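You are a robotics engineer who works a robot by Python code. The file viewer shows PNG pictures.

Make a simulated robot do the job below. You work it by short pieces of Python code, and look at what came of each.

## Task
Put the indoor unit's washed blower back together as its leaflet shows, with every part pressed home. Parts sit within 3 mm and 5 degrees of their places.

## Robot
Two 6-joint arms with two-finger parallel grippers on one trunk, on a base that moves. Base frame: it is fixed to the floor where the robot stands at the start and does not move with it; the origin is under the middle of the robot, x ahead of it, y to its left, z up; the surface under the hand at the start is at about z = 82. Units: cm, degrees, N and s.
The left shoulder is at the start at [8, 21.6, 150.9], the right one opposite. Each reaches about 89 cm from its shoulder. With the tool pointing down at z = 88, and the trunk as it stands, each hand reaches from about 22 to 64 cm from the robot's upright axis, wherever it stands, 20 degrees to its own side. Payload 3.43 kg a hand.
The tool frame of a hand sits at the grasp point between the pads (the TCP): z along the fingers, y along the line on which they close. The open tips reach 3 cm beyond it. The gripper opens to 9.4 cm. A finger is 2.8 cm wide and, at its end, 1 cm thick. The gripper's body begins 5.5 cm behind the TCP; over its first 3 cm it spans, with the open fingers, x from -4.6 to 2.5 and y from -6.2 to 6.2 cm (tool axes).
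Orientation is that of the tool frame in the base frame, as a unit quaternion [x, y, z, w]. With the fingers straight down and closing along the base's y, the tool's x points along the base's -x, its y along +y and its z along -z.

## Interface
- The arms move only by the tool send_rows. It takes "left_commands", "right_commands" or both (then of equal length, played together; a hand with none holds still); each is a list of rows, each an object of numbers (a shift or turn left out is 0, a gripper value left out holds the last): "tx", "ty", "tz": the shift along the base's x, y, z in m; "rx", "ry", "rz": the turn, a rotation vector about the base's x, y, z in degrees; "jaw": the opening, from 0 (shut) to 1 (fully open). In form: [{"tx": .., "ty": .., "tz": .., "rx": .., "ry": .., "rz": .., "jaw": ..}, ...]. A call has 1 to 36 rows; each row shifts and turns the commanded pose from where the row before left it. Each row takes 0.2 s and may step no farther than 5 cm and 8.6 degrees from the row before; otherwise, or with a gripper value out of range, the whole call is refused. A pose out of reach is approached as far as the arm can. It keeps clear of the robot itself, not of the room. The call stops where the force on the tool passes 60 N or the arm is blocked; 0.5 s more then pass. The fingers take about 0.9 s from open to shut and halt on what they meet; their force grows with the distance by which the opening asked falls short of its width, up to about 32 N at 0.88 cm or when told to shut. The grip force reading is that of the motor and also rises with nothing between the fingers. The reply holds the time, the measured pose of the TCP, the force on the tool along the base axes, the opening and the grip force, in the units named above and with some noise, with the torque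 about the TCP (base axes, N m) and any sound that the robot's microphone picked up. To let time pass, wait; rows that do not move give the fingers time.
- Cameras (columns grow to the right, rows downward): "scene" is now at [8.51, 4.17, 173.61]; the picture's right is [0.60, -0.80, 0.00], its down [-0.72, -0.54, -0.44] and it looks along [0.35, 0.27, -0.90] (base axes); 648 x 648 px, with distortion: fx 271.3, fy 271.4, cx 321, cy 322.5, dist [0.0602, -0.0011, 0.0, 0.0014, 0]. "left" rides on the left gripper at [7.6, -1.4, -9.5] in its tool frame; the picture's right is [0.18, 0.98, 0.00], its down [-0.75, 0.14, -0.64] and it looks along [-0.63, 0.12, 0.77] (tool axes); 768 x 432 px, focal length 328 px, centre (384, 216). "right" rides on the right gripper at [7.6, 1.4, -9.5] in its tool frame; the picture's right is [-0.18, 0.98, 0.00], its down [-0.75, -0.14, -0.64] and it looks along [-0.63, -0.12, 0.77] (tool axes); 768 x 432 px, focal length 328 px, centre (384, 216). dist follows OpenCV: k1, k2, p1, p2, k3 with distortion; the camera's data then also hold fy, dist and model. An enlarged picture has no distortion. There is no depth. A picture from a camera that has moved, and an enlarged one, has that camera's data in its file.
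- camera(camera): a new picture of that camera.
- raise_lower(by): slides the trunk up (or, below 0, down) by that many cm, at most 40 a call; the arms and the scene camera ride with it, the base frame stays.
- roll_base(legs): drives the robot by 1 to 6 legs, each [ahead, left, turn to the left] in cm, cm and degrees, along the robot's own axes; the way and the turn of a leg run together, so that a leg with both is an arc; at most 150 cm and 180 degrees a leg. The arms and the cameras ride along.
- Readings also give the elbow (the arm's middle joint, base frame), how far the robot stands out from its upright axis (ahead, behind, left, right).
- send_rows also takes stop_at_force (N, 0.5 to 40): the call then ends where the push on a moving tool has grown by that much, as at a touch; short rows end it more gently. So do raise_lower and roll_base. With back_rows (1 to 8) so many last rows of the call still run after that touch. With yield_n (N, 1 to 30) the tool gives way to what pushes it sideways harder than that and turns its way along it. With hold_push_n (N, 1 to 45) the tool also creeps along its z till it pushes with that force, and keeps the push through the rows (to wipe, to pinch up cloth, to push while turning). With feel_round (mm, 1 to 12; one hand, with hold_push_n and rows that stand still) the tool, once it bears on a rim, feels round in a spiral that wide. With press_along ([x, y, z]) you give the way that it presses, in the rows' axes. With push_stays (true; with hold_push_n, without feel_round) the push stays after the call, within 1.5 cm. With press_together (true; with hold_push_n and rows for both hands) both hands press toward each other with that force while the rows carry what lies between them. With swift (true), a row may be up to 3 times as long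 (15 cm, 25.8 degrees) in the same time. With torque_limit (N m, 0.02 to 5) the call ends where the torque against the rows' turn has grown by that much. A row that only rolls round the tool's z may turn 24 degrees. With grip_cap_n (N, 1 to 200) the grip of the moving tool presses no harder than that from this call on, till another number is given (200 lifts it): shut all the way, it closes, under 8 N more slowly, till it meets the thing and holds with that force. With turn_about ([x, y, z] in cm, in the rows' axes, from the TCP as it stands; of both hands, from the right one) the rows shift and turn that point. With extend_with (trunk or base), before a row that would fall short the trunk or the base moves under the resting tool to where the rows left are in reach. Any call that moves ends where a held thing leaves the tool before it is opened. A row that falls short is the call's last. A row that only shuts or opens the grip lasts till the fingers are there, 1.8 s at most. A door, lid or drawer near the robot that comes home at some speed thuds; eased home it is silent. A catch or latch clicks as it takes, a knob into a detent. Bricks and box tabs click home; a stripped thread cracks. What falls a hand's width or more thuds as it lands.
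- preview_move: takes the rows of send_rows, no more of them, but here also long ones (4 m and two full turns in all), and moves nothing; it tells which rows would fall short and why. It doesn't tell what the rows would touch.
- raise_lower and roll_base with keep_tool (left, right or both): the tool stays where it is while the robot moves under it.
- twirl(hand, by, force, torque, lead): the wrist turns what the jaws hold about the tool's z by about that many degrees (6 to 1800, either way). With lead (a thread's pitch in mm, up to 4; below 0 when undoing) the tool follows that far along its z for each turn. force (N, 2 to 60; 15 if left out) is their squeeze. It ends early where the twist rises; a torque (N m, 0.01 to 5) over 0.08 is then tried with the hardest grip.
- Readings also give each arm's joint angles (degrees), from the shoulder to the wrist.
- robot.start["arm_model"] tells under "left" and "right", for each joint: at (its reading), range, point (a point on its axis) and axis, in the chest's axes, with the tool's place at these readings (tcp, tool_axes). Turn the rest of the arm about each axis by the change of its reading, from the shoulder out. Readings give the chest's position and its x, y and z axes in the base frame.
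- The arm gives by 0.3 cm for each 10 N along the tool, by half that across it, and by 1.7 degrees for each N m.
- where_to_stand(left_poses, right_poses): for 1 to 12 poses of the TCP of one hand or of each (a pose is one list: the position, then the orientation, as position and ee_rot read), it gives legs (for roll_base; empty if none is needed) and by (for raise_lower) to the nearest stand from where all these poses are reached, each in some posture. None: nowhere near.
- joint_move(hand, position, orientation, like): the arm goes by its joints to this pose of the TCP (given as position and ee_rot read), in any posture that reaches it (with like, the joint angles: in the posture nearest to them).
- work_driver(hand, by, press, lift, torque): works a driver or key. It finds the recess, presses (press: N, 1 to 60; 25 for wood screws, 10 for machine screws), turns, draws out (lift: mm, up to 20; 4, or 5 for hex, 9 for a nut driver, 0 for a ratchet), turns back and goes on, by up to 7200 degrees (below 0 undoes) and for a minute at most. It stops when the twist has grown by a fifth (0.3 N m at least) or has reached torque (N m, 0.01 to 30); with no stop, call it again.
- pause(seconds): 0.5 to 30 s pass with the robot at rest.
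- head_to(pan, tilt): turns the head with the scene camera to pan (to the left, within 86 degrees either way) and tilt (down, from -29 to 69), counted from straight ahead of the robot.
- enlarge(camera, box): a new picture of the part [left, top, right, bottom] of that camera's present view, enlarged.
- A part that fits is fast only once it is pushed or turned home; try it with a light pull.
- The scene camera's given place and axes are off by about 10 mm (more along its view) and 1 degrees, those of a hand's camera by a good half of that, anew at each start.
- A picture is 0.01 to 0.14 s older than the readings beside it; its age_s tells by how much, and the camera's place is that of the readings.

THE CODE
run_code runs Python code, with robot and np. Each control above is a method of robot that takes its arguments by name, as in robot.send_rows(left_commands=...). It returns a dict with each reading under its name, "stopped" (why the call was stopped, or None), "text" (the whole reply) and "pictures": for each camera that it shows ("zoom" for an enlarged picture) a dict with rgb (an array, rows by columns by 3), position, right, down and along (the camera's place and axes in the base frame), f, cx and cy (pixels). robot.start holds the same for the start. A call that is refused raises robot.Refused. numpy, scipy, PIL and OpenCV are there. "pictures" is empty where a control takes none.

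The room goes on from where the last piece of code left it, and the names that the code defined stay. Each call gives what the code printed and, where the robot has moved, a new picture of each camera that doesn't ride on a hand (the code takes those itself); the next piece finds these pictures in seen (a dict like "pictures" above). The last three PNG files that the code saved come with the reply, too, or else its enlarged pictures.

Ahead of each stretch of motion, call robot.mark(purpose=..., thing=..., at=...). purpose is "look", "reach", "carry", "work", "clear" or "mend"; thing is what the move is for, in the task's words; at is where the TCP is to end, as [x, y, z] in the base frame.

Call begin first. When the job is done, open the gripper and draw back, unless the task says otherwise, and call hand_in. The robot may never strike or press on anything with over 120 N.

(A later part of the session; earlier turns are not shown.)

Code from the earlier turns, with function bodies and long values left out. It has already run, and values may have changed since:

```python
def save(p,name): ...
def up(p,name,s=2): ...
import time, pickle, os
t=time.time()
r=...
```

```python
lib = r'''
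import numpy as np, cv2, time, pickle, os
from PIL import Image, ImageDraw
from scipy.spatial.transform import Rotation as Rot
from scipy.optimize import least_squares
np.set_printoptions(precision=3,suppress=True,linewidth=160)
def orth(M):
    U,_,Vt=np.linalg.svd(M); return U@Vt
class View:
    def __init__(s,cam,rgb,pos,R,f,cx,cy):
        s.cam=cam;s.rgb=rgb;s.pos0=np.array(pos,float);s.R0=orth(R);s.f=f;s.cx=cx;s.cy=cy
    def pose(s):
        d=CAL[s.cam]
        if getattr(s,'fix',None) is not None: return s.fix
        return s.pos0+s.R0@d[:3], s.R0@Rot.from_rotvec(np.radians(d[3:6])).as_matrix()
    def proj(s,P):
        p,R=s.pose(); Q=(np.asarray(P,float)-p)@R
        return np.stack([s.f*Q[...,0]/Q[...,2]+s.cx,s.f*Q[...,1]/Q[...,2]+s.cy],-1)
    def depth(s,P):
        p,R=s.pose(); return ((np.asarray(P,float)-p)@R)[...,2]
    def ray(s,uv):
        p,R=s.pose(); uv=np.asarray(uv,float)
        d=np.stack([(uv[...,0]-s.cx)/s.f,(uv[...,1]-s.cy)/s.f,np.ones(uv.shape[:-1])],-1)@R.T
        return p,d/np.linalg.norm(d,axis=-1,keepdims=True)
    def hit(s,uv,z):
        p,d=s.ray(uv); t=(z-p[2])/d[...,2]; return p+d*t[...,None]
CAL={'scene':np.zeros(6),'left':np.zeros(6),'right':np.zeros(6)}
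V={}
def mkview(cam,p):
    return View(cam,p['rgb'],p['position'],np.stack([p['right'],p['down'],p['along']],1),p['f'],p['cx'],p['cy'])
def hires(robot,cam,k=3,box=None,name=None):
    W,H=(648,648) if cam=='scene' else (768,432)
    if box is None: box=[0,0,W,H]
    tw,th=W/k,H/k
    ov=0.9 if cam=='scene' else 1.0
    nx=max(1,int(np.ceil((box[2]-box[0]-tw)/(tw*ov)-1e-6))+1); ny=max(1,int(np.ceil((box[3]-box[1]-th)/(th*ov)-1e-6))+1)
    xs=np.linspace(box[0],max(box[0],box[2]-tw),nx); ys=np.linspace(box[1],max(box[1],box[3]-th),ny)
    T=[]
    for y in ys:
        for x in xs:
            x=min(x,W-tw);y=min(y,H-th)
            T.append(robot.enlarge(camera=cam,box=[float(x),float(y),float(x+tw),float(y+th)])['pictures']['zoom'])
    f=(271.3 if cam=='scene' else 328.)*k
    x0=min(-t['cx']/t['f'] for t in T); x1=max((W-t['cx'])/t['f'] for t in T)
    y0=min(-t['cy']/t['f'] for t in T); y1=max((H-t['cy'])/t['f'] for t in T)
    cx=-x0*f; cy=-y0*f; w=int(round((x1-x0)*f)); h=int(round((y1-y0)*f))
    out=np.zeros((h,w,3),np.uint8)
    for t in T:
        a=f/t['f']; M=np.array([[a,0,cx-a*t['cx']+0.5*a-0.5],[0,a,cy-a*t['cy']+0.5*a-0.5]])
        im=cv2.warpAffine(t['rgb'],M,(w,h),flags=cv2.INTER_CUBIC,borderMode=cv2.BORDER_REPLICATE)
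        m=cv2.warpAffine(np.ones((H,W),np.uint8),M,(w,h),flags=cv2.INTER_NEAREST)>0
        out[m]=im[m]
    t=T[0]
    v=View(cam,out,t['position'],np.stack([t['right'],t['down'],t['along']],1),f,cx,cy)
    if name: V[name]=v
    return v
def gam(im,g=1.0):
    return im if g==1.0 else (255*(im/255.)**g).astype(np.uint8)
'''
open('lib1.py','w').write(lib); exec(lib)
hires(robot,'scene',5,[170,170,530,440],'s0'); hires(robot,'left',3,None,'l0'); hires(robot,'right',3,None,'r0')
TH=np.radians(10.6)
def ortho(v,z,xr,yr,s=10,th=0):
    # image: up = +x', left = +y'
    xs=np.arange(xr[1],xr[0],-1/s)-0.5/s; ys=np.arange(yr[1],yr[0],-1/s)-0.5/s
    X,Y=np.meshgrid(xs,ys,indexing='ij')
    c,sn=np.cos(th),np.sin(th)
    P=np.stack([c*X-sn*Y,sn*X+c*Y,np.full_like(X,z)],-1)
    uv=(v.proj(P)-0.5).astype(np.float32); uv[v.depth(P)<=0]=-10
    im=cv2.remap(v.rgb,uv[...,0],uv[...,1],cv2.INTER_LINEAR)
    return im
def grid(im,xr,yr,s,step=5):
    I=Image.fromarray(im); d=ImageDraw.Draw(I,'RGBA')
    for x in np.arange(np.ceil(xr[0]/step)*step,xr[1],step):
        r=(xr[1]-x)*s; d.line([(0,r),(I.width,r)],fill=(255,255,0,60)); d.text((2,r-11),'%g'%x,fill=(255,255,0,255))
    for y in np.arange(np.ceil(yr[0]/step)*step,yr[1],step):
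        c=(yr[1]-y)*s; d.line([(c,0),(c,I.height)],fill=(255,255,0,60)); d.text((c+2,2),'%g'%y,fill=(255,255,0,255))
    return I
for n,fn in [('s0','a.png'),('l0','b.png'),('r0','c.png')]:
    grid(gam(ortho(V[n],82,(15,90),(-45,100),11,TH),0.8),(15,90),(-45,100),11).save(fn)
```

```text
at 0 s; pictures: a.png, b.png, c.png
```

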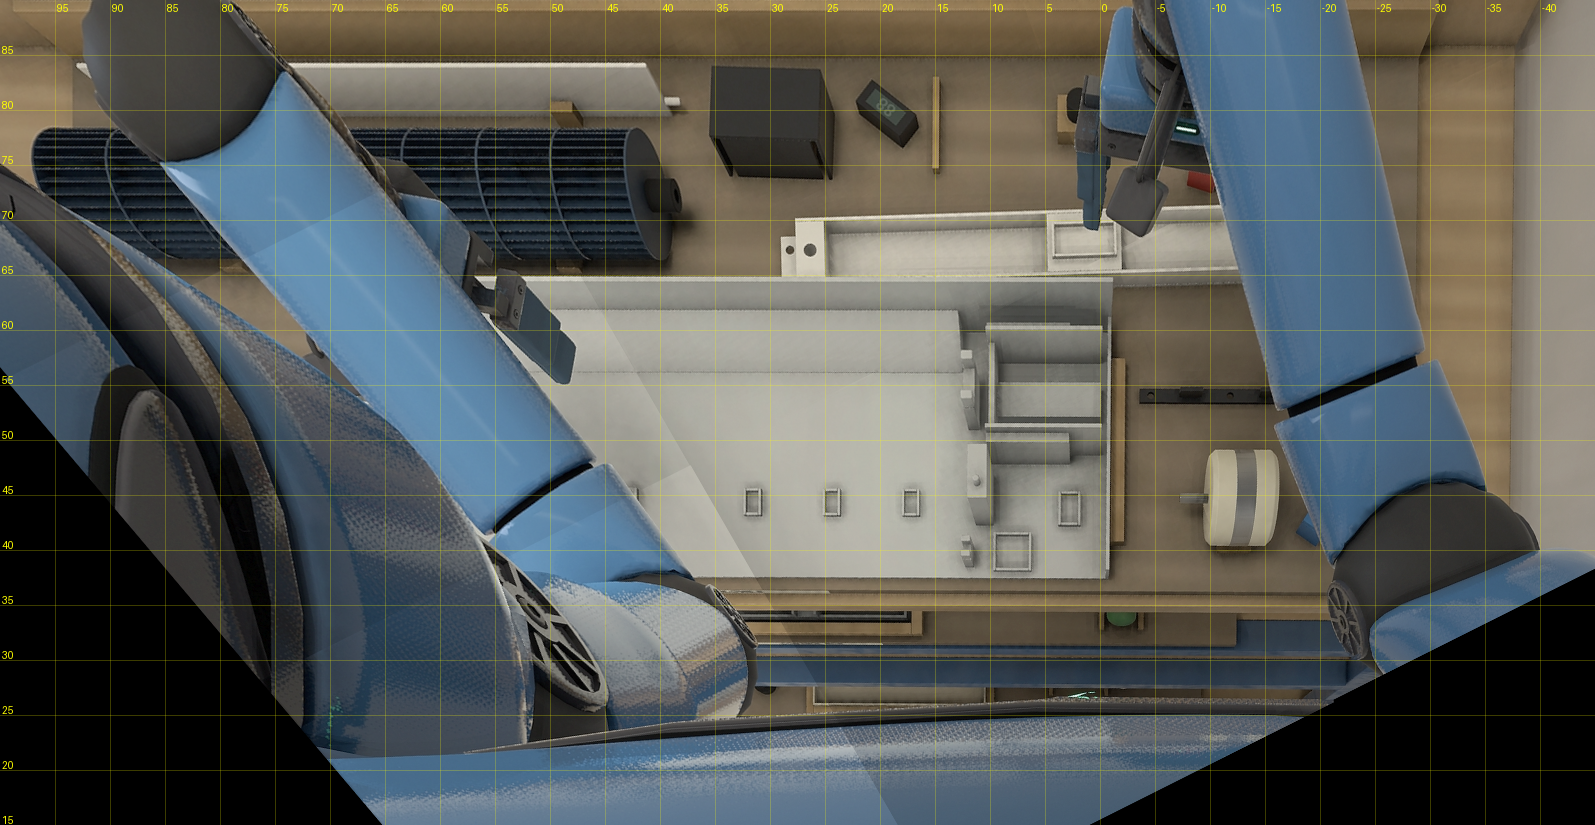

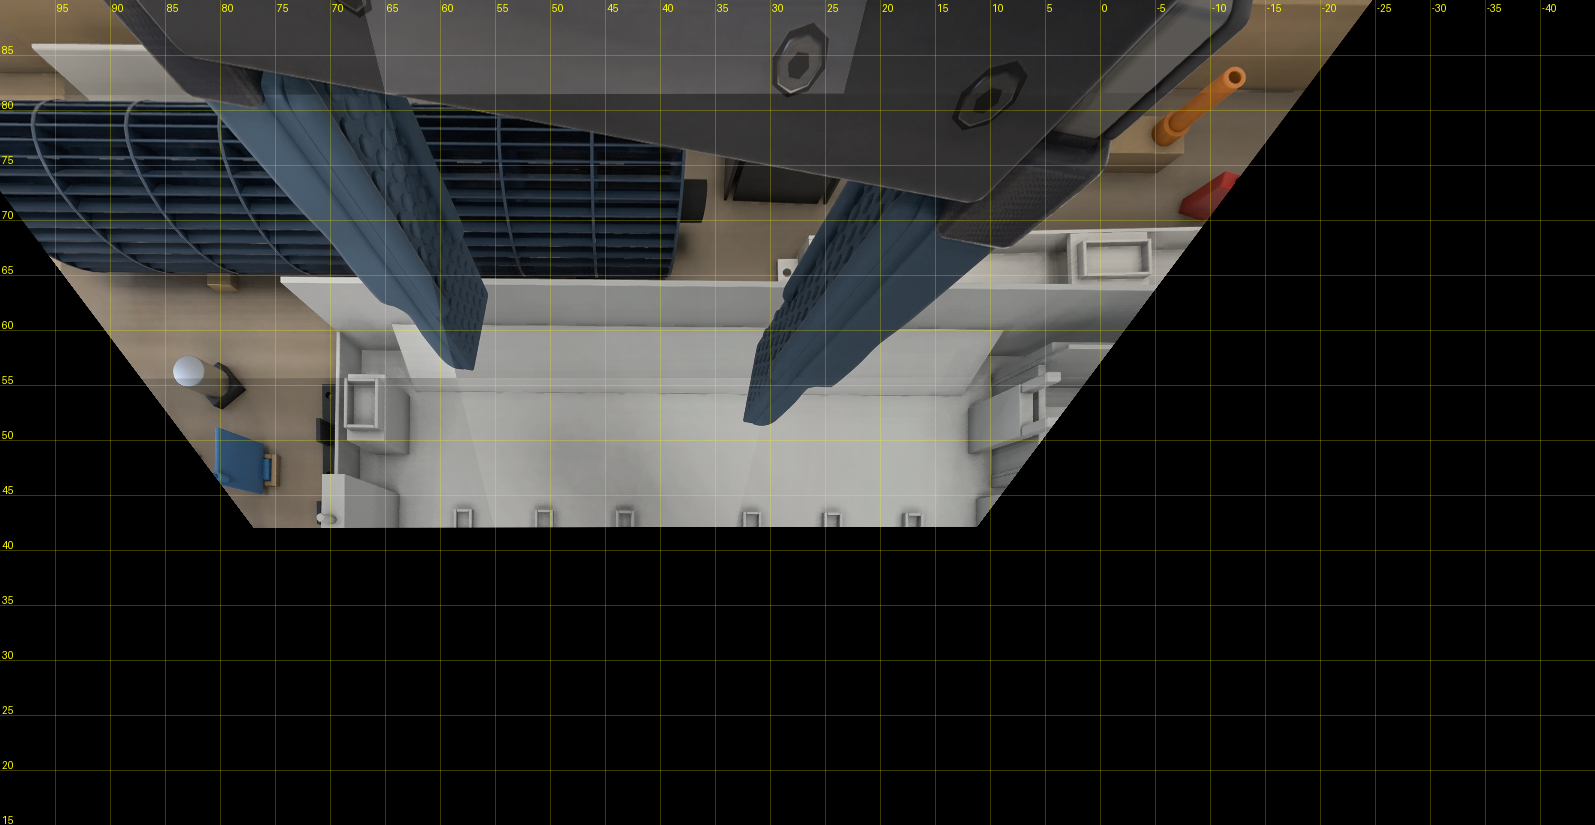

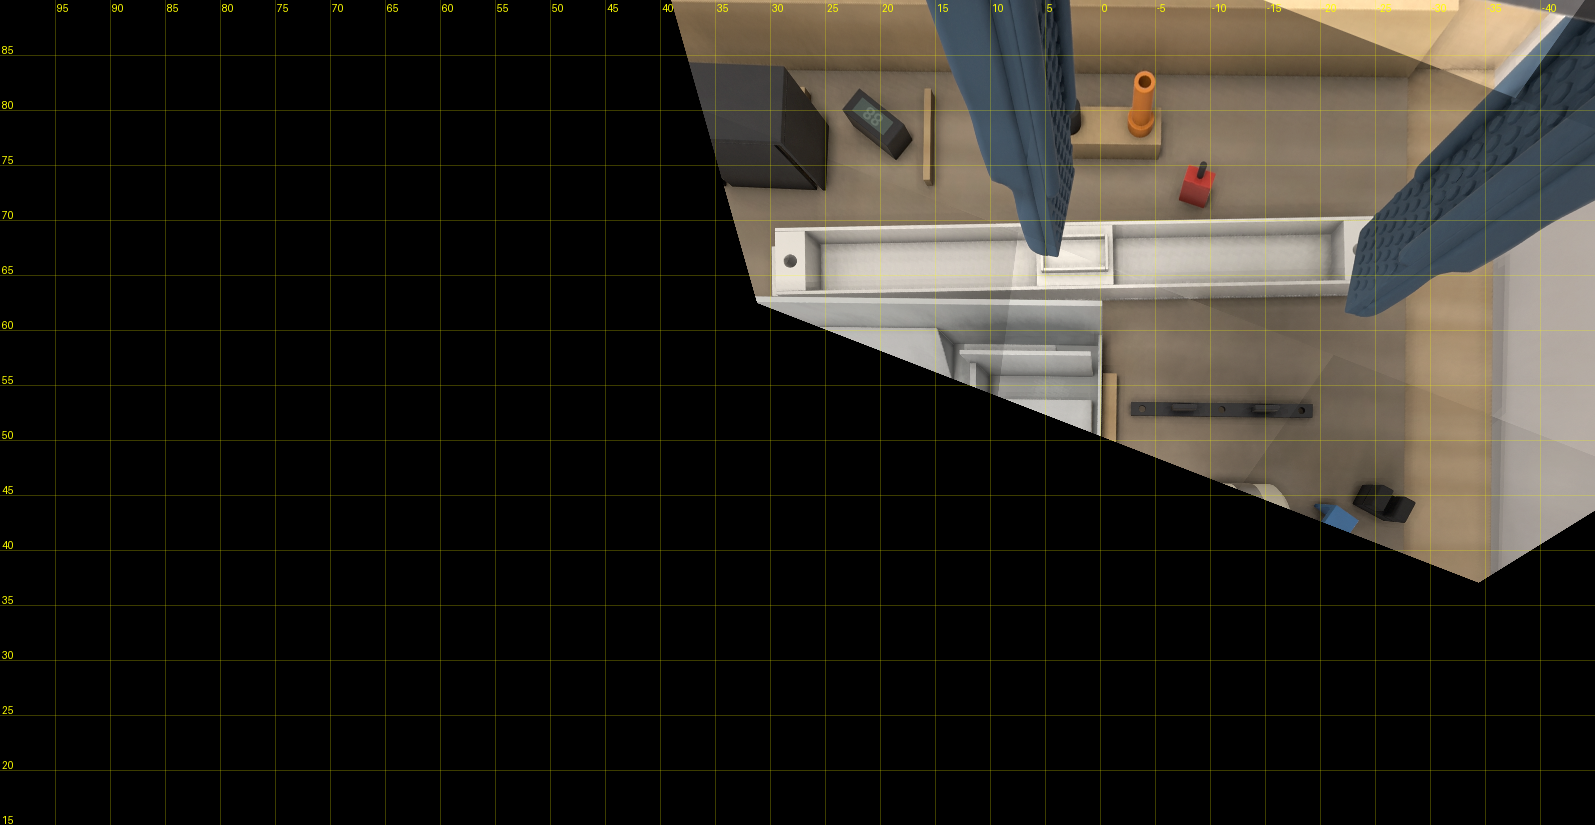

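```python
r=robot.enlarge(camera='right',box=[600,245,768,340]); up(r['pictures']['zoom']['rgb'][::-1,::-1],'a.png')
r=robot.enlarge(camera='right',box=[600,335,768,430]); up(r['pictures']['zoom']['rgb'][::-1,::-1],'b.png')
r=robot.enlarge(camera='right',box=[90,0,218,72]); up(gam(r['pictures']['zoom']['rgb'],0.6),'c.png')
def qd(yaw):  # tool down, yaw in base frame
    return (Rot.from_euler('z',yaw,degrees=True)*Rot.from_quat([0,1,0,0])).as_quat()
def T2B(P):
    P=np.asarray(P,float); c,s=np.cos(TH),np.sin(TH); return np.stack([c*P[...,0]-s*P[...,1],s*P[...,0]+c*P[...,1],P[...,2]],-1)
def B2T(P):
    P=np.asarray(P,float); c,s=np.cos(TH),np.sin(TH); return np.stack([c*P[...,0]+s*P[...,1],-s*P[...,0]+c*P[...,1],P[...,2]],-1)
for P in [(79,65,88),(77,0,86),(85,20,86),(90,20,86)]:
    r=robot.where_to_stand(left_poses=[list(T2B(P))+list(qd(10.6))]); print(P,r['text'])
```

```text
(79, 65, 88) legs: [[0.0, 45.0, 0.0]]
by: -30.0
(77, 0, 86) legs: [[0.0, 0.0, -30.0]]
by: -30.0
(85, 20, 86) legs: [[7.5, 7.5, 0.0]]
by: -40.0
(90, 20, 86) legs: None
by: None
at 0 s; pictures: scene, a.png, b.png, c.png
```

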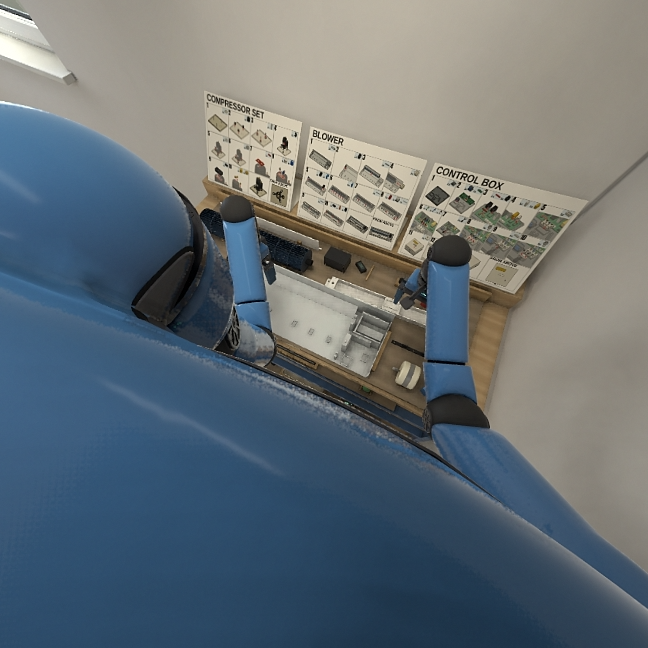

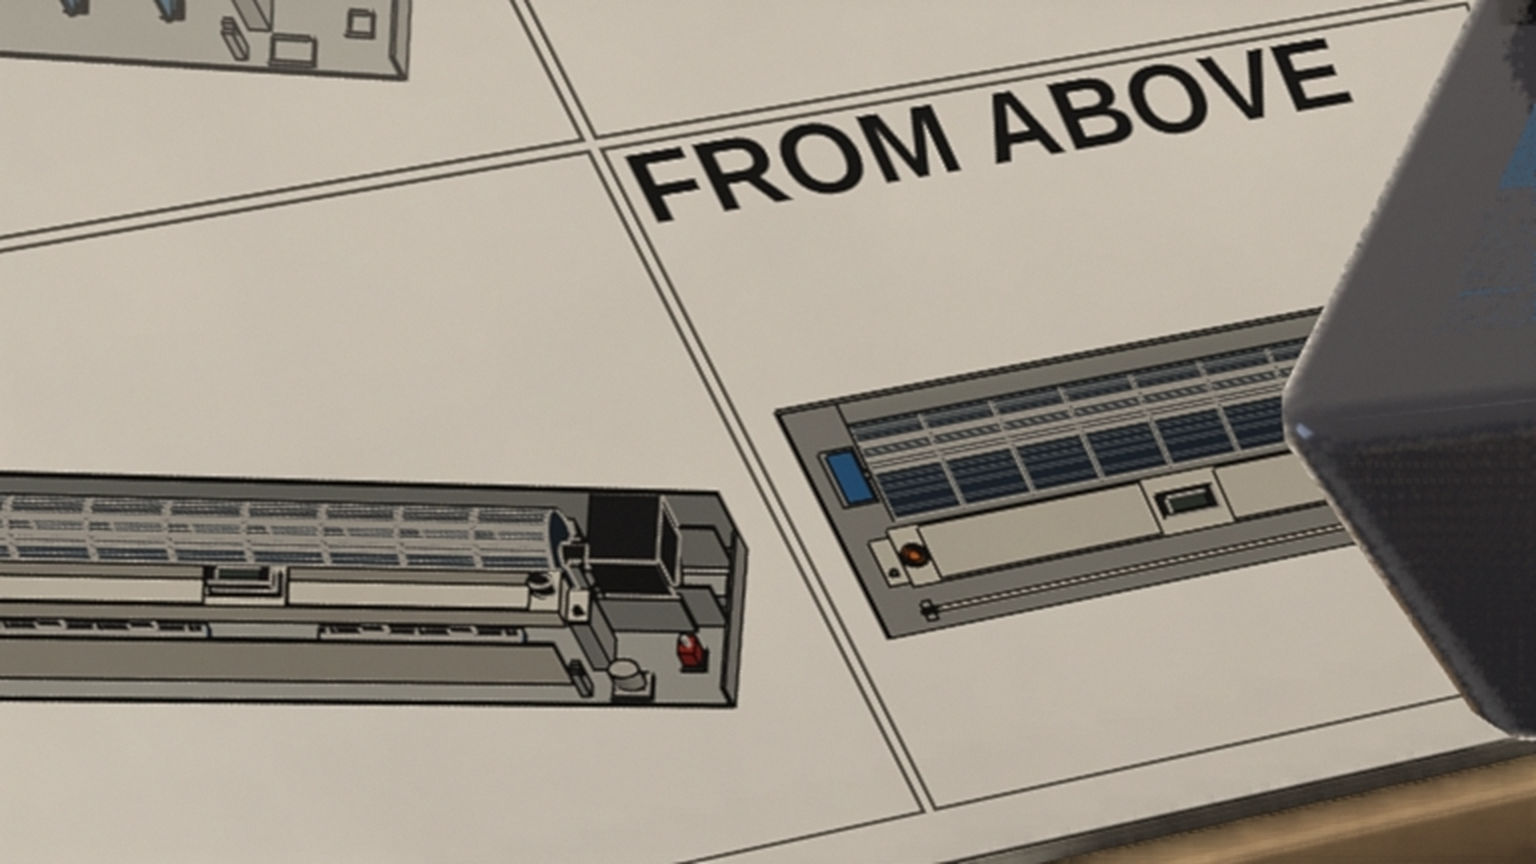

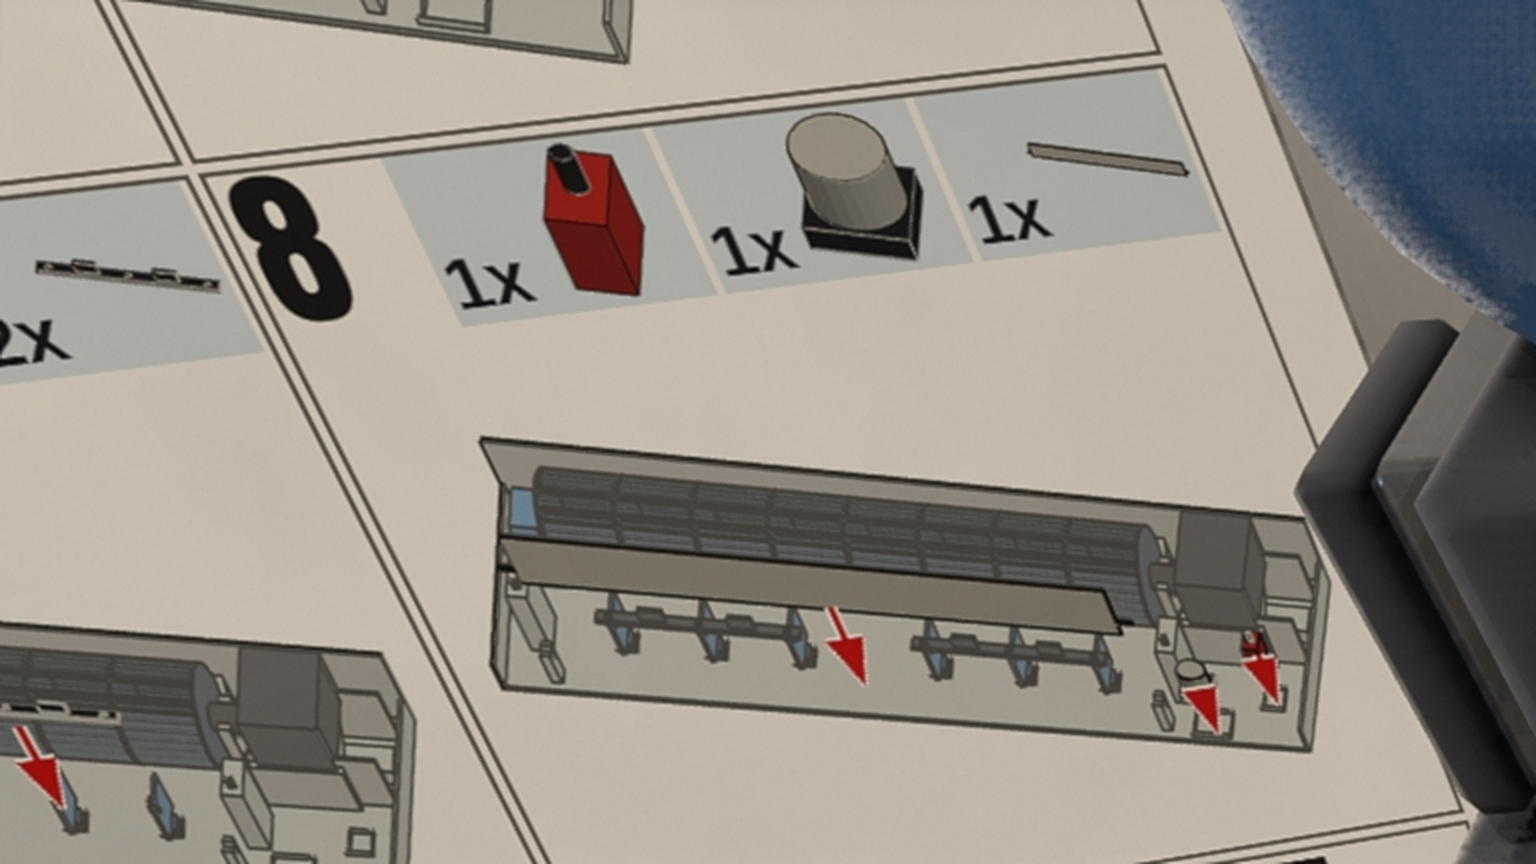

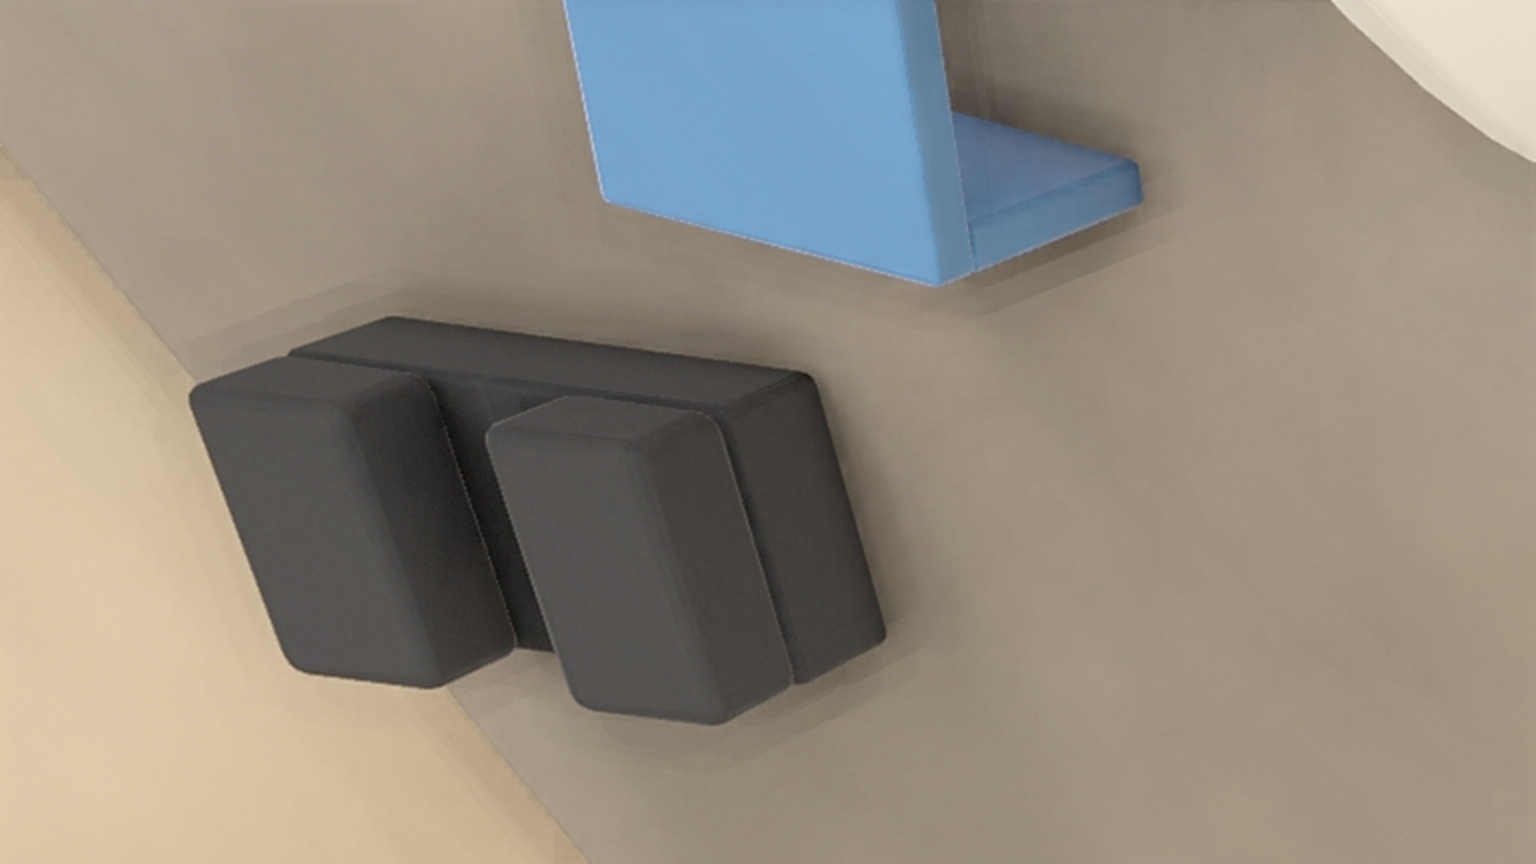

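```python
for X in [78,81,83,85,87,89]:
    r=robot.where_to_stand(left_poses=[list(T2B((X,59,88)))+list(qd(10.6))],right_poses=[list(T2B((X,15,88)))+list(qd(10.6))])
    L=r['legs']; print(X,r['text'].replace('\n',' '), None if not L else B2T([L[0][0],L[0][1],0]))
r=robot.preview_move(right_commands=[{'tx':-0.05,'ty':-0.2,'tz':-0.1}]); print(r['text'])
```

```text
78 legs: None by: None None
81 legs: None by: None None
83 legs: None by: None None
85 legs: None by: None None
87 legs: None by: None None
89 legs: None by: None None
every row is in reach
at 0 s; pictures: scene
```

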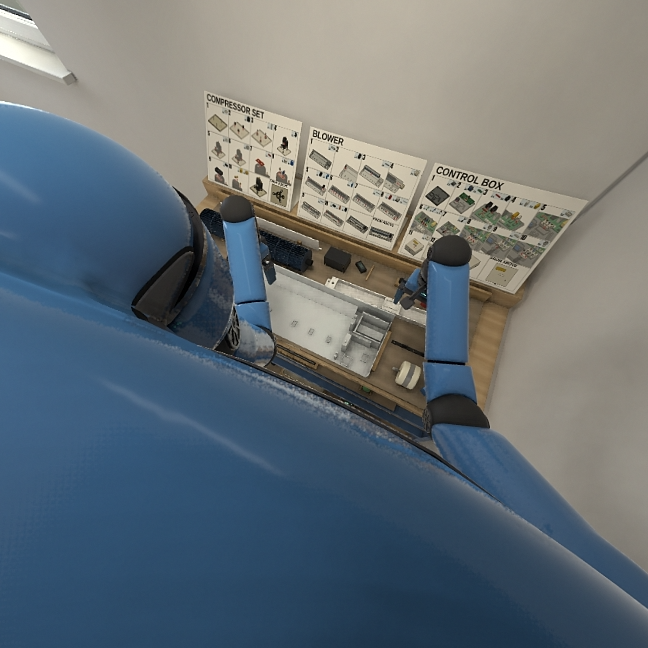

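```python
for X in [74,78,80,82,84,86,88]:
  for hand,Y in [('left',59),('right',15)]:
    r=robot.where_to_stand(**{hand+'_poses':[list(T2B((X,Y,88)))+list(qd(10.6))]})
    L=r['legs']; print(X,hand,r['text'].replace('\n',' '), None if not L else B2T([L[0][0],L[0][1],0]))
```

```text
74 left legs: [[0.0, 37.5, 0.0], [0.0, 0.0, -15.0]] by: -20.0 [ 6.898 36.86   0.   ]
74 right legs: [[0.0, 15.0, 0.0], [0.0, 0.0, 60.0]] by: -20.0 [ 2.759 14.744  0.   ]
78 left legs: [[0.0, 37.5, 0.0], [0.0, 0.0, -15.0]] by: -20.0 [ 6.898 36.86   0.   ]
78 right legs: [[0.0, 15.0, 0.0], [0.0, 0.0, 60.0]] by: -20.0 [ 2.759 14.744  0.   ]
80 left legs: [[0.0, 30.0, 0.0], [0.0, 0.0, -15.0]] by: -30.0 [ 5.519 29.488  0.   ]
80 right legs: [[0.0, 7.5, 0.0], [0.0, 0.0, 60.0]] by: -30.0 [1.38  7.372 0.   ]
82 left legs: [[0.0, 37.5, 0.0], [0.0, 0.0, -15.0]] by: -30.0 [ 6.898 36.86   0.   ]
82 right legs: [[0.0, 7.5, 0.0], [0.0, 0.0, 60.0]] by: -30.0 [1.38  7.372 0.   ]
84 left legs: [[0.0, 37.5, 0.0], [0.0, 0.0, -15.0]] by: -30.0 [ 6.898 36.86   0.   ]
84 right legs: [[0.0, 15.0, 0.0], [0.0, 0.0, 60.0]] by: -30.0 [ 2.759 14.744  0.   ]
86 left legs: [[0.0, 37.5, 0.0], [0.0, 0.0, -15.0]] by: -30.0 [ 6.898 36.86   0.   ]
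86 right legs: None by: None None
88 left legs: None by: None None
88 right legs: None by: None None
at 0 s; pictures: scene
```

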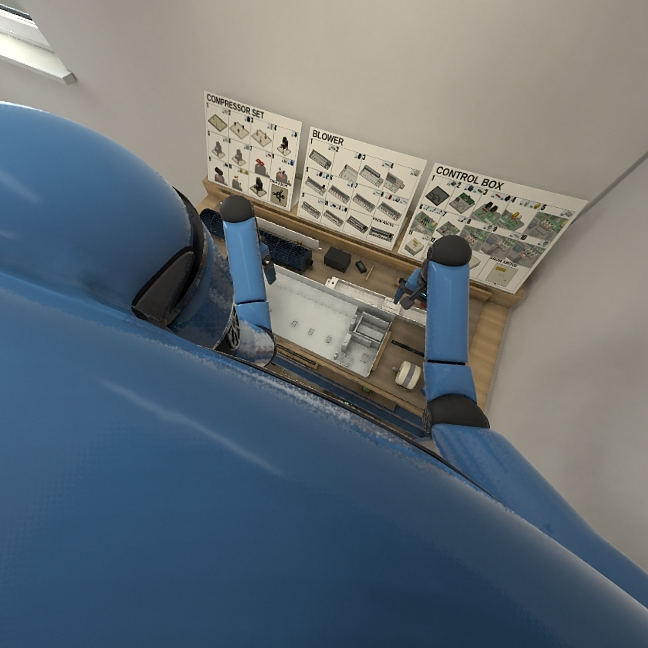

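```python
lib2 = r'''
TH=np.radians(10.6); RTB=Rot.from_euler('z',TH).as_matrix()   # table -> base
def T2B(P): return np.asarray(P,float)@RTB.T
def B2T(P): return np.asarray(P,float)@RTB
RD=Rot.from_quat([0,1,0,0]).as_matrix()
def RR(yaw=0,lean=0,roll=0):
    # tool down; lean>0 tips the fingers away from the camera side
    return Rot.from_euler('ZYX',[yaw,-lean,roll],degrees=True).as_matrix()@RD
def ypr(R):
    a=Rot.from_matrix(R@RD.T).as_euler('ZYX',degrees=True); return np.array([a[0],-a[1],a[2]])
S={}
def upd(r):
    for k,v in r.items():
        if k!='pictures': S[k]=v
    return r
def pose(h): return B2T(S[h+'_position']), RTB.T@Rot.from_quat(S[h+'_ee_rot']).as_matrix()
def rep(h=None):
    for g in ([h] if h else ['left','right']):
        p,R=pose(g); print(g,'p',p.round(2),'ypr',ypr(R).round(2),'F',B2T(S[g+'_force']).round(1),'M',B2T(S[g+'_moment']).round(2),'w',S[g+'_width'],'gf',S[g+'_gripper_force'])
    ex=[l for l in S['text'].split('\n') if not any(l.startswith(k) for k in ('left_','right_','time','trunk travel','robot x','stands out','chest ','head pan'))]
    print('t',S['time'],'stopped',S['stopped'],ex)
_hires0=hires
def hv(cam,name,k=3,box=None):
    v=_hires0(robot,cam,k,box); v.pos0=B2T(v.pos0); v.R0=RTB.T@v.R0
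    if cam!='scene': v.tool=pose(cam); v.w=S[cam+'_width']
    v.name=name; V[name]=v; return v
def mark(purpose,thing,at): robot.mark(purpose=purpose,thing=thing,at=[round(float(a),1) for a in T2B(at)])
def blend(pts,rad):
    pts=[np.array(p,float) for p in pts]; out=[pts[0]]; idx=[0]
    for i in range(1,len(pts)-1):
        a,b,c=pts[i-1:i+2]; la=np.linalg.norm(b-a); lc=np.linalg.norm(c-b)
        r=rad[i-1] if hasattr(rad,'__len__') else rad
        ra=min(r,la*(0.5 if i>1 else 0.95)); rc=min(r,lc*(0.5 if i<len(pts)-2 else 0.95))
        p0=b+(a-b)/la*ra; p1=b+(c-b)/lc*rc
        for t in np.linspace(0,1,17):
            out.append((1-t)**2*p0+2*t*(1-t)*b+t*t*p1)
    out.append(pts[-1]); return np.array(out)
def plan(h,wps,R=None,jaw=None,v=4.0,w=7.5,rad=6,rspan=(0,1),jspan=(0,1),n=None,start=None):
    p0,R0=start if start is not None else pose(h)
    if np.ndim(wps)==1: wps=[wps]
    C=blend([p0]+list(wps),rad); s=np.r_[0,np.cumsum(np.linalg.norm(np.diff(C,axis=0),axis=1))]; L=s[-1]
    rv=np.zeros(3) if R is None else Rot.from_matrix(R@R0.T).as_rotvec(degrees=True); A=np.linalg.norm(rv)
    def prof(n):
        k=np.arange(n)+0.5; ramp=min(3,n/2); sp=np.minimum(1,np.minimum(k,n-k)/ramp+0.1); return np.r_[0,np.cumsum(sp)/sp.sum()]
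    def sub(u,sp): return np.clip((u-sp[0])/(sp[1]-sp[0]),0,1)
    m=n or 2
    while True:
        u=prof(m)
        if np.diff(u).max()*L<=v and np.diff(sub(u,rspan)).max()*A<=w: break
        m+=1
    P=np.stack([np.interp(u*L,s,C[:,i]) for i in range(3)],1); ur=sub(u,rspan); uj=sub(u,jspan)
    rows=[]; j0=min(1,S[h+'_width']/9.4)
    for i in range(m):
        d=T2B(P[i+1]-P[i])/100; q=T2B(rv*(ur[i+1]-ur[i]))
        row=dict(tx=d[0],ty=d[1],tz=d[2],rx=q[0],ry=q[1],rz=q[2])
        if jaw is not None and uj[i+1]>0: row['jaw']=float(np.clip(j0+(jaw/9.4-j0)*uj[i+1],0,1))
        rows.append({k:float(x) for k,x in row.items()})
    return rows
def run(left=None,right=None,check=True,**kw):
    a={}
    n=max(len(left or []),len(right or []))
    if left: a['left_commands']=left+[{}]*(n-len(left))
    if right: a['right_commands']=right+[{}]*(n-len(right))
    if check:
        t=robot.preview_move(**a)['text']
        if 'every row is in reach' not in t: raise RuntimeError(t)
    r=upd(robot.send_rows(**a,**kw)); 
    rep(None if (left and right) else ('left' if left else 'right')); return r
def go(h,wps,R=None,jaw=None,kw={},check=True,**k):
    return run(**{h:plan(h,wps,R,jaw,**k)},check=check,**kw)
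def drow(d=(0,0,0),r=(0,0,0),jaw=None):
    d=T2B(d)/100; q=T2B(r); row=dict(tx=d[0],ty=d[1],tz=d[2],rx=q[0],ry=q[1],rz=q[2])
    if jaw is not None: row['jaw']=jaw/9.4
    return {k:float(x) for k,x in row.items()}
def tri(obs):
    A=np.zeros((3,3));b=np.zeros(3);L=[]
    for n,uv in obs:
        p,d=V[n].ray(uv); M=np.eye(3)-np.outer(d,d); A+=M; b+=M@p; L.append((M,p))
    x=np.linalg.solve(A,b); return x,np.array([np.linalg.norm(M@(x-p)) for M,p in L])
'''
open('lib2.py','w').write(lib2); exec(lib2)
upd(robot.start)
for n,v in V.items():
    v.pos0=B2T(v.pos0); v.R0=RTB.T@v.R0; v.name=n
    if v.cam!='scene': v.tool=pose(v.cam); v.w=S[v.cam+'_width']
rep()
v=V['r0']; print(v.cx,v.cy,v.rgb.shape)
z=lambda u,w:((90+u/12)*3,(w/12)*3)
for zz in (81,81.5,82):
    print(v.hit([z(390,317),z(810,372),z(885,637)],zz))
for zz in (83.5,84,84.5): print(v.hit([z(190,395),z(640,450),z(720,724),z(292,668)],zz))
print('cap',v.hit([z(1140,160),z(1142,205)],81.5),v.hit([z(602,200),z(935,285)],85))
```

```text
left p [ 46.    44.18 105.89] ypr [-10.49  -0.     0.  ] F [-0.4 -0.3  0.4] M [-0.04 -0.02  0.02] w 9.38 gf 0.0
right p [ 53.09  -2.79 108.15] ypr [-10.49   0.11   0.11] F [ 0.4 -0.5  1.2] M [-0.01 -0.01  0.  ] w 9.41 gf 0.1
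t 0.0 stopped None []
1152.0 648.0 (1296, 2304, 3)
[[ 42.573 -26.477  81.   ]
 [ 44.126 -23.577  81.   ]
 [ 45.918 -24.543  81.   ]]
[[ 42.617 -26.119  81.5  ]
 [ 44.149 -23.258  81.5  ]
 [ 45.916 -24.211  81.5  ]]
[[ 42.66  -25.76   82.   ]
 [ 44.172 -22.939  82.   ]
 [ 45.914 -23.879  82.   ]]
[[ 42.629 -26.571  83.5  ]
 [ 44.176 -23.635  83.5  ]
 [ 45.93  -24.629  83.5  ]
 [ 44.362 -27.507  83.5  ]]
[[ 42.675 -26.185  84.   ]
 [ 44.2   -23.291  84.   ]
 [ 45.928 -24.271  84.   ]
 [ 44.383 -27.107  84.   ]]
[[ 42.721 -25.799  84.5  ]
 [ 44.223 -22.948  84.5  ]
 [ 45.926 -23.913  84.5  ]
 [ 44.404 -26.708  84.5  ]]
cap [[ 43.945 -19.671  81.5  ]
 [ 44.195 -19.879  81.5  ]] [[ 42.921 -21.568  85.   ]
 [ 44.203 -19.742  85.   ]]
at 0 s; pictures: none, as the robot has not moved
```

```python
mark('reach','bearing block',(44.3,-25.2,85.5))
r=go('right',[(45,-23,103),(44.3,-25.2,97)],RR(62),4.8)
v=hv('right','r1'); Image.fromarray(gam(v.rgb,0.8)).resize((1536,864),Image.LANCZOS).save('a.png')
print(r['text'])
```

```text
right p [ 44.28 -25.32  96.95] ypr [62.15  0.14  0.18] F [ 0.2 -0.5  0.2] M [-0.   -0.01 -0.04] w 5.2 gf 0.0
t 3.5 stopped None ["right joints allow a turn about the tool's z of: [230.0, -100.0]"]
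time: 3.5
left_position: [37.11, 51.9, 105.86]
left_ee_rot: [-0.001, 1.0, 0.0, 0.0]
left_force: [0.4, 0.2, 0.5]
left_moment: [-0.01, -0.01, 0.02]
left_width: 9.38
left_gripper_force: 0.0
left_joint angles: [46.1, 12.9, 0.0, 102.0, 0.0, -115.0, -46.1]
left_elbow: [15.99, 29.97, 116.42]
right_position: [48.18, -16.74, 96.95]
right_ee_rot: [-0.593, 0.805, 0.002, 0.0]
right_force: [0.3, -0.5, 0.2]
right_moment: [0.0, -0.01, -0.04]
right_width: 5.2
right_gripper_force: 0.0
right_joint angles: [-6.8, 7.8, 0.0, 92.5, 0.1, -100.5, -65.9]
right_elbow: [16.48, -20.7, 115.51]
right joints allow a turn about the tool's z of: [230.0, -100.0]
trunk travel left (down, up): [-84.0, 0.0]
robot x, y, heading: [0.05, 0.36, 0.0]
stands out: [53.5, 33.2, 58.1, 30.4]
chest position: [0.11, -0.04, 150.89]
chest axes: [[1.0, 0.0, -0.0001], [0.0, 1.0, -0.0001], [0.0001, 0.0001, 1.0]]
head pan, tilt: [37.2, 63.9]
at 3 s; pictures: scene, a.png
```

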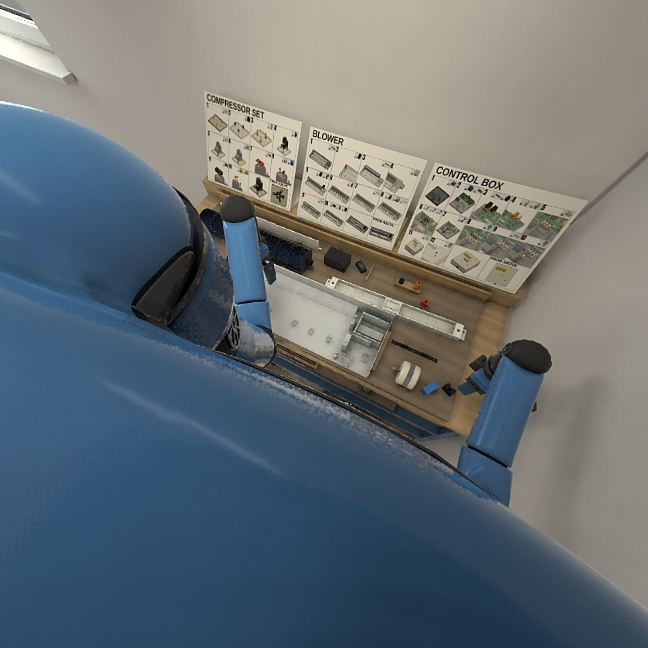

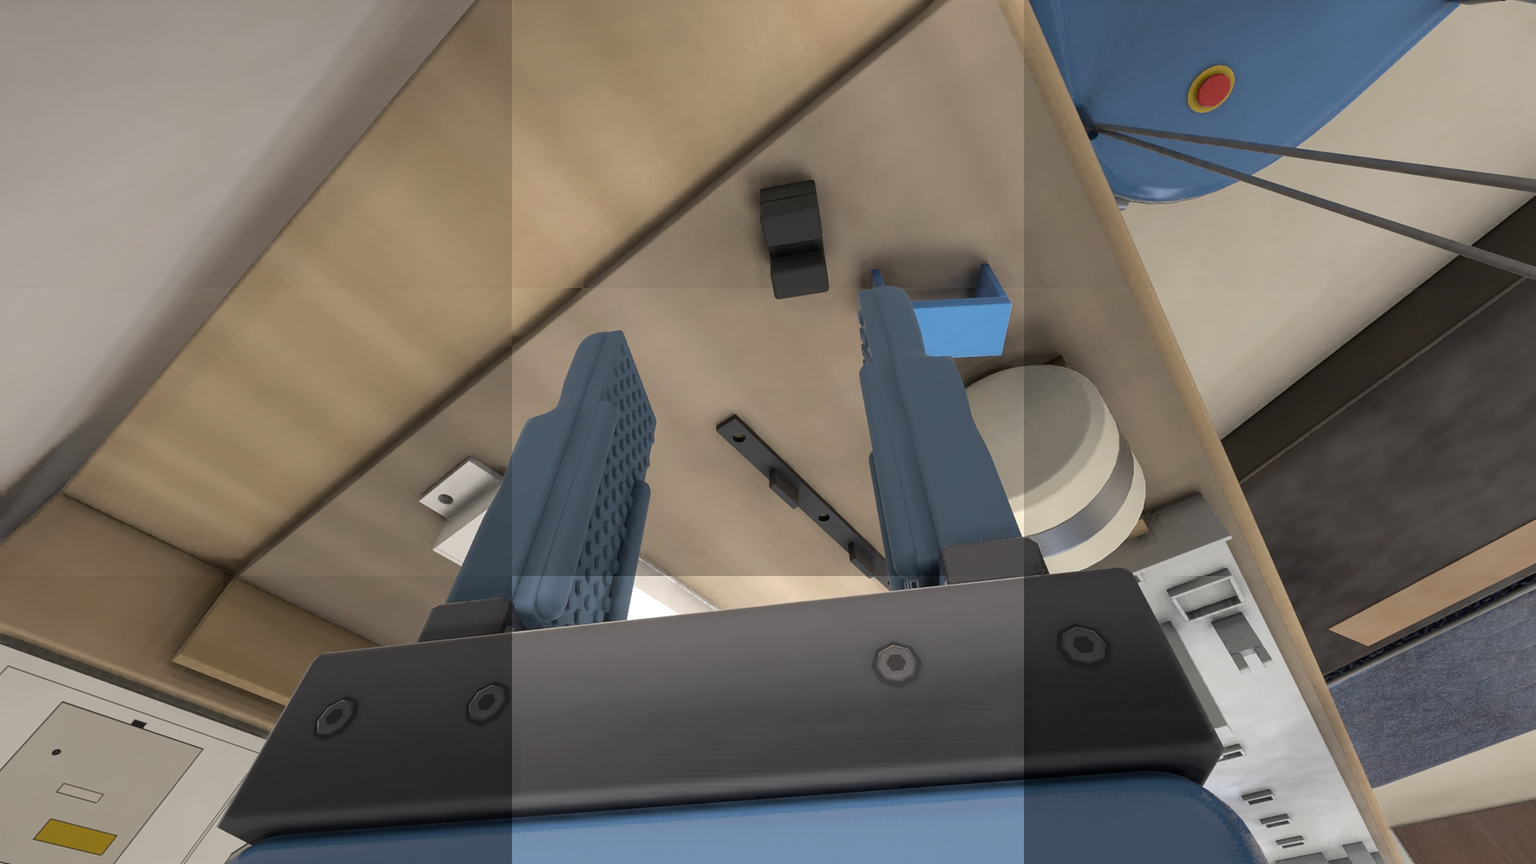

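```python
lib3 = r'''
def hires(robot,cam,k=3,box=None,name=None):
    W,H=(648,648) if cam=='scene' else (768,432)
    if box is None: box=[0,0,W,H]
    tw,th=W/k,H/k
    ov=0.88 if cam=='scene' else 0.94
    nx=max(1,int(np.ceil((box[2]-box[0]-tw)/(tw*ov)-1e-6))+1); ny=max(1,int(np.ceil((box[3]-box[1]-th)/(th*ov)-1e-6))+1)
    xs=np.linspace(box[0],max(box[0],box[2]-tw),nx); ys=np.linspace(box[1],max(box[1],box[3]-th),ny)
    T=[]
    for y in ys:
        for x in xs:
            x=float(max(0,min(x,W-tw)));y=float(max(0,min(y,H-th)))
            T.append(robot.enlarge(camera=cam,box=[x,y,x+tw,y+th])['pictures']['zoom'])
    f=(271.3 if cam=='scene' else 328.)*k
    x0=min(-t['cx']/t['f'] for t in T); x1=max((W-t['cx'])/t['f'] for t in T)
    y0=min(-t['cy']/t['f'] for t in T); y1=max((H-t['cy'])/t['f'] for t in T)
    cx=-x0*f; cy=-y0*f; w=int(round((x1-x0)*f)); h=int(round((y1-y0)*f))
    out=np.zeros((h,w,3),np.float32); have=np.zeros((h,w),bool)
    ims=[]
    for t in T:
        a=f/t['f']; M=np.array([[a,0,cx-a*t['cx']+0.5*a-0.5],[0,a,cy-a*t['cy']+0.5*a-0.5]])
        im=cv2.warpAffine(t['rgb'],M,(w,h),flags=cv2.INTER_CUBIC,borderMode=cv2.BORDER_REPLICATE)
        m=cv2.warpAffine(np.ones((H,W),np.uint8),M,(w,h),flags=cv2.INTER_NEAREST)>0
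        ims.append((im,m))
    n=len(T); A=[np.eye(n)*0.01]; b=[np.zeros(n)]
    for i in range(n):
        for j in range(i):
            o=ims[i][1]&ims[j][1]
            if o.sum()>500:
                p=ims[i][0][o].mean(1); q=ims[j][0][o].mean(1); ok=(p<235)&(q<235)&(p>15)&(q>15)
                if ok.sum()>200:
                    e=np.zeros((1,n)); e[0,i]=1; e[0,j]=-1; A.append(e); b.append([np.log(q[ok].mean()/p[ok].mean())])
    g=np.exp(np.linalg.lstsq(np.vstack(A),np.concatenate(b),rcond=None)[0])
    for (im,m),gg in zip(ims,g): out[m]=im[m]*gg
    t=T[0]
    return View(cam,np.clip(out,0,255).astype(np.uint8),t['position'],np.stack([t['right'],t['down'],t['along']],1),f,cx,cy)
_hires0=hires
def show(n,fn='a.png',W=1152,g=0.8,box=None):
    im=V[n].rgb
    if box is not None: im=im[max(0,int(box[1])):int(box[3]),max(0,int(box[0])):int(box[2])]
    s=W/im.shape[1]; Image.fromarray(gam(im,g)).resize((W,int(im.shape[0]*s)),Image.LANCZOS).save(fn); return 1/s
def montage(items,fn='a.png',half=30,sz=240,cols=6):
    rows=(len(items)+cols-1)//cols; I=Image.new('RGB',(cols*sz,rows*sz))
    for i,it in enumerate(items):
        n,uv=it[0],it[1]; lab=it[2] if len(it)>2 else ''
        a=sz/(2*half); M=np.array([[a,0,sz/2-a*uv[0]+0.5*a-0.5],[0,a,sz/2-a*uv[1]+0.5*a-0.5]])
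        c=cv2.warpAffine(V[n].rgb,M,(sz,sz),flags=cv2.INTER_CUBIC).astype(float)
        lo,hi=np.percentile(c,0.5),np.percentile(c,99.5); c=(255*np.clip((c-lo)/(hi-lo+1),0,1)**0.7).astype(np.uint8)
        J=Image.fromarray(c); d=ImageDraw.Draw(J); m=sz/2
        for s in (1,-1):
            d.line([(m+s*4,m),(m+s*14,m)],fill=(255,0,0)); d.line([(m,m+s*4),(m,m+s*14)],fill=(255,0,0))
        d.rectangle([0,0,sz-1,sz-1],outline=(0,255,0)); d.text((3,3),'%d %s %s'%(i,n,lab),fill=(255,255,0))
        I.paste(J,((i%cols)*sz,(i//cols)*sz))
    I.save(fn)
'''
open('lib3.py','w').write(lib3); exec(lib3)
t=time.time(); hv('scene','s1',6,[300,240,490,420]); hv('right','r1'); print(time.time()-t)
print(show('s1','a.png',1200), V['s1'].rgb.shape)
print(show('r0','b.png',1152,0.7,(0,0,1152,1000)))
```

```text
20.529743671417236
0.9358333333333333 (1073, 1123, 3)
1.0
at 3 s; pictures: a.png, b.png
```

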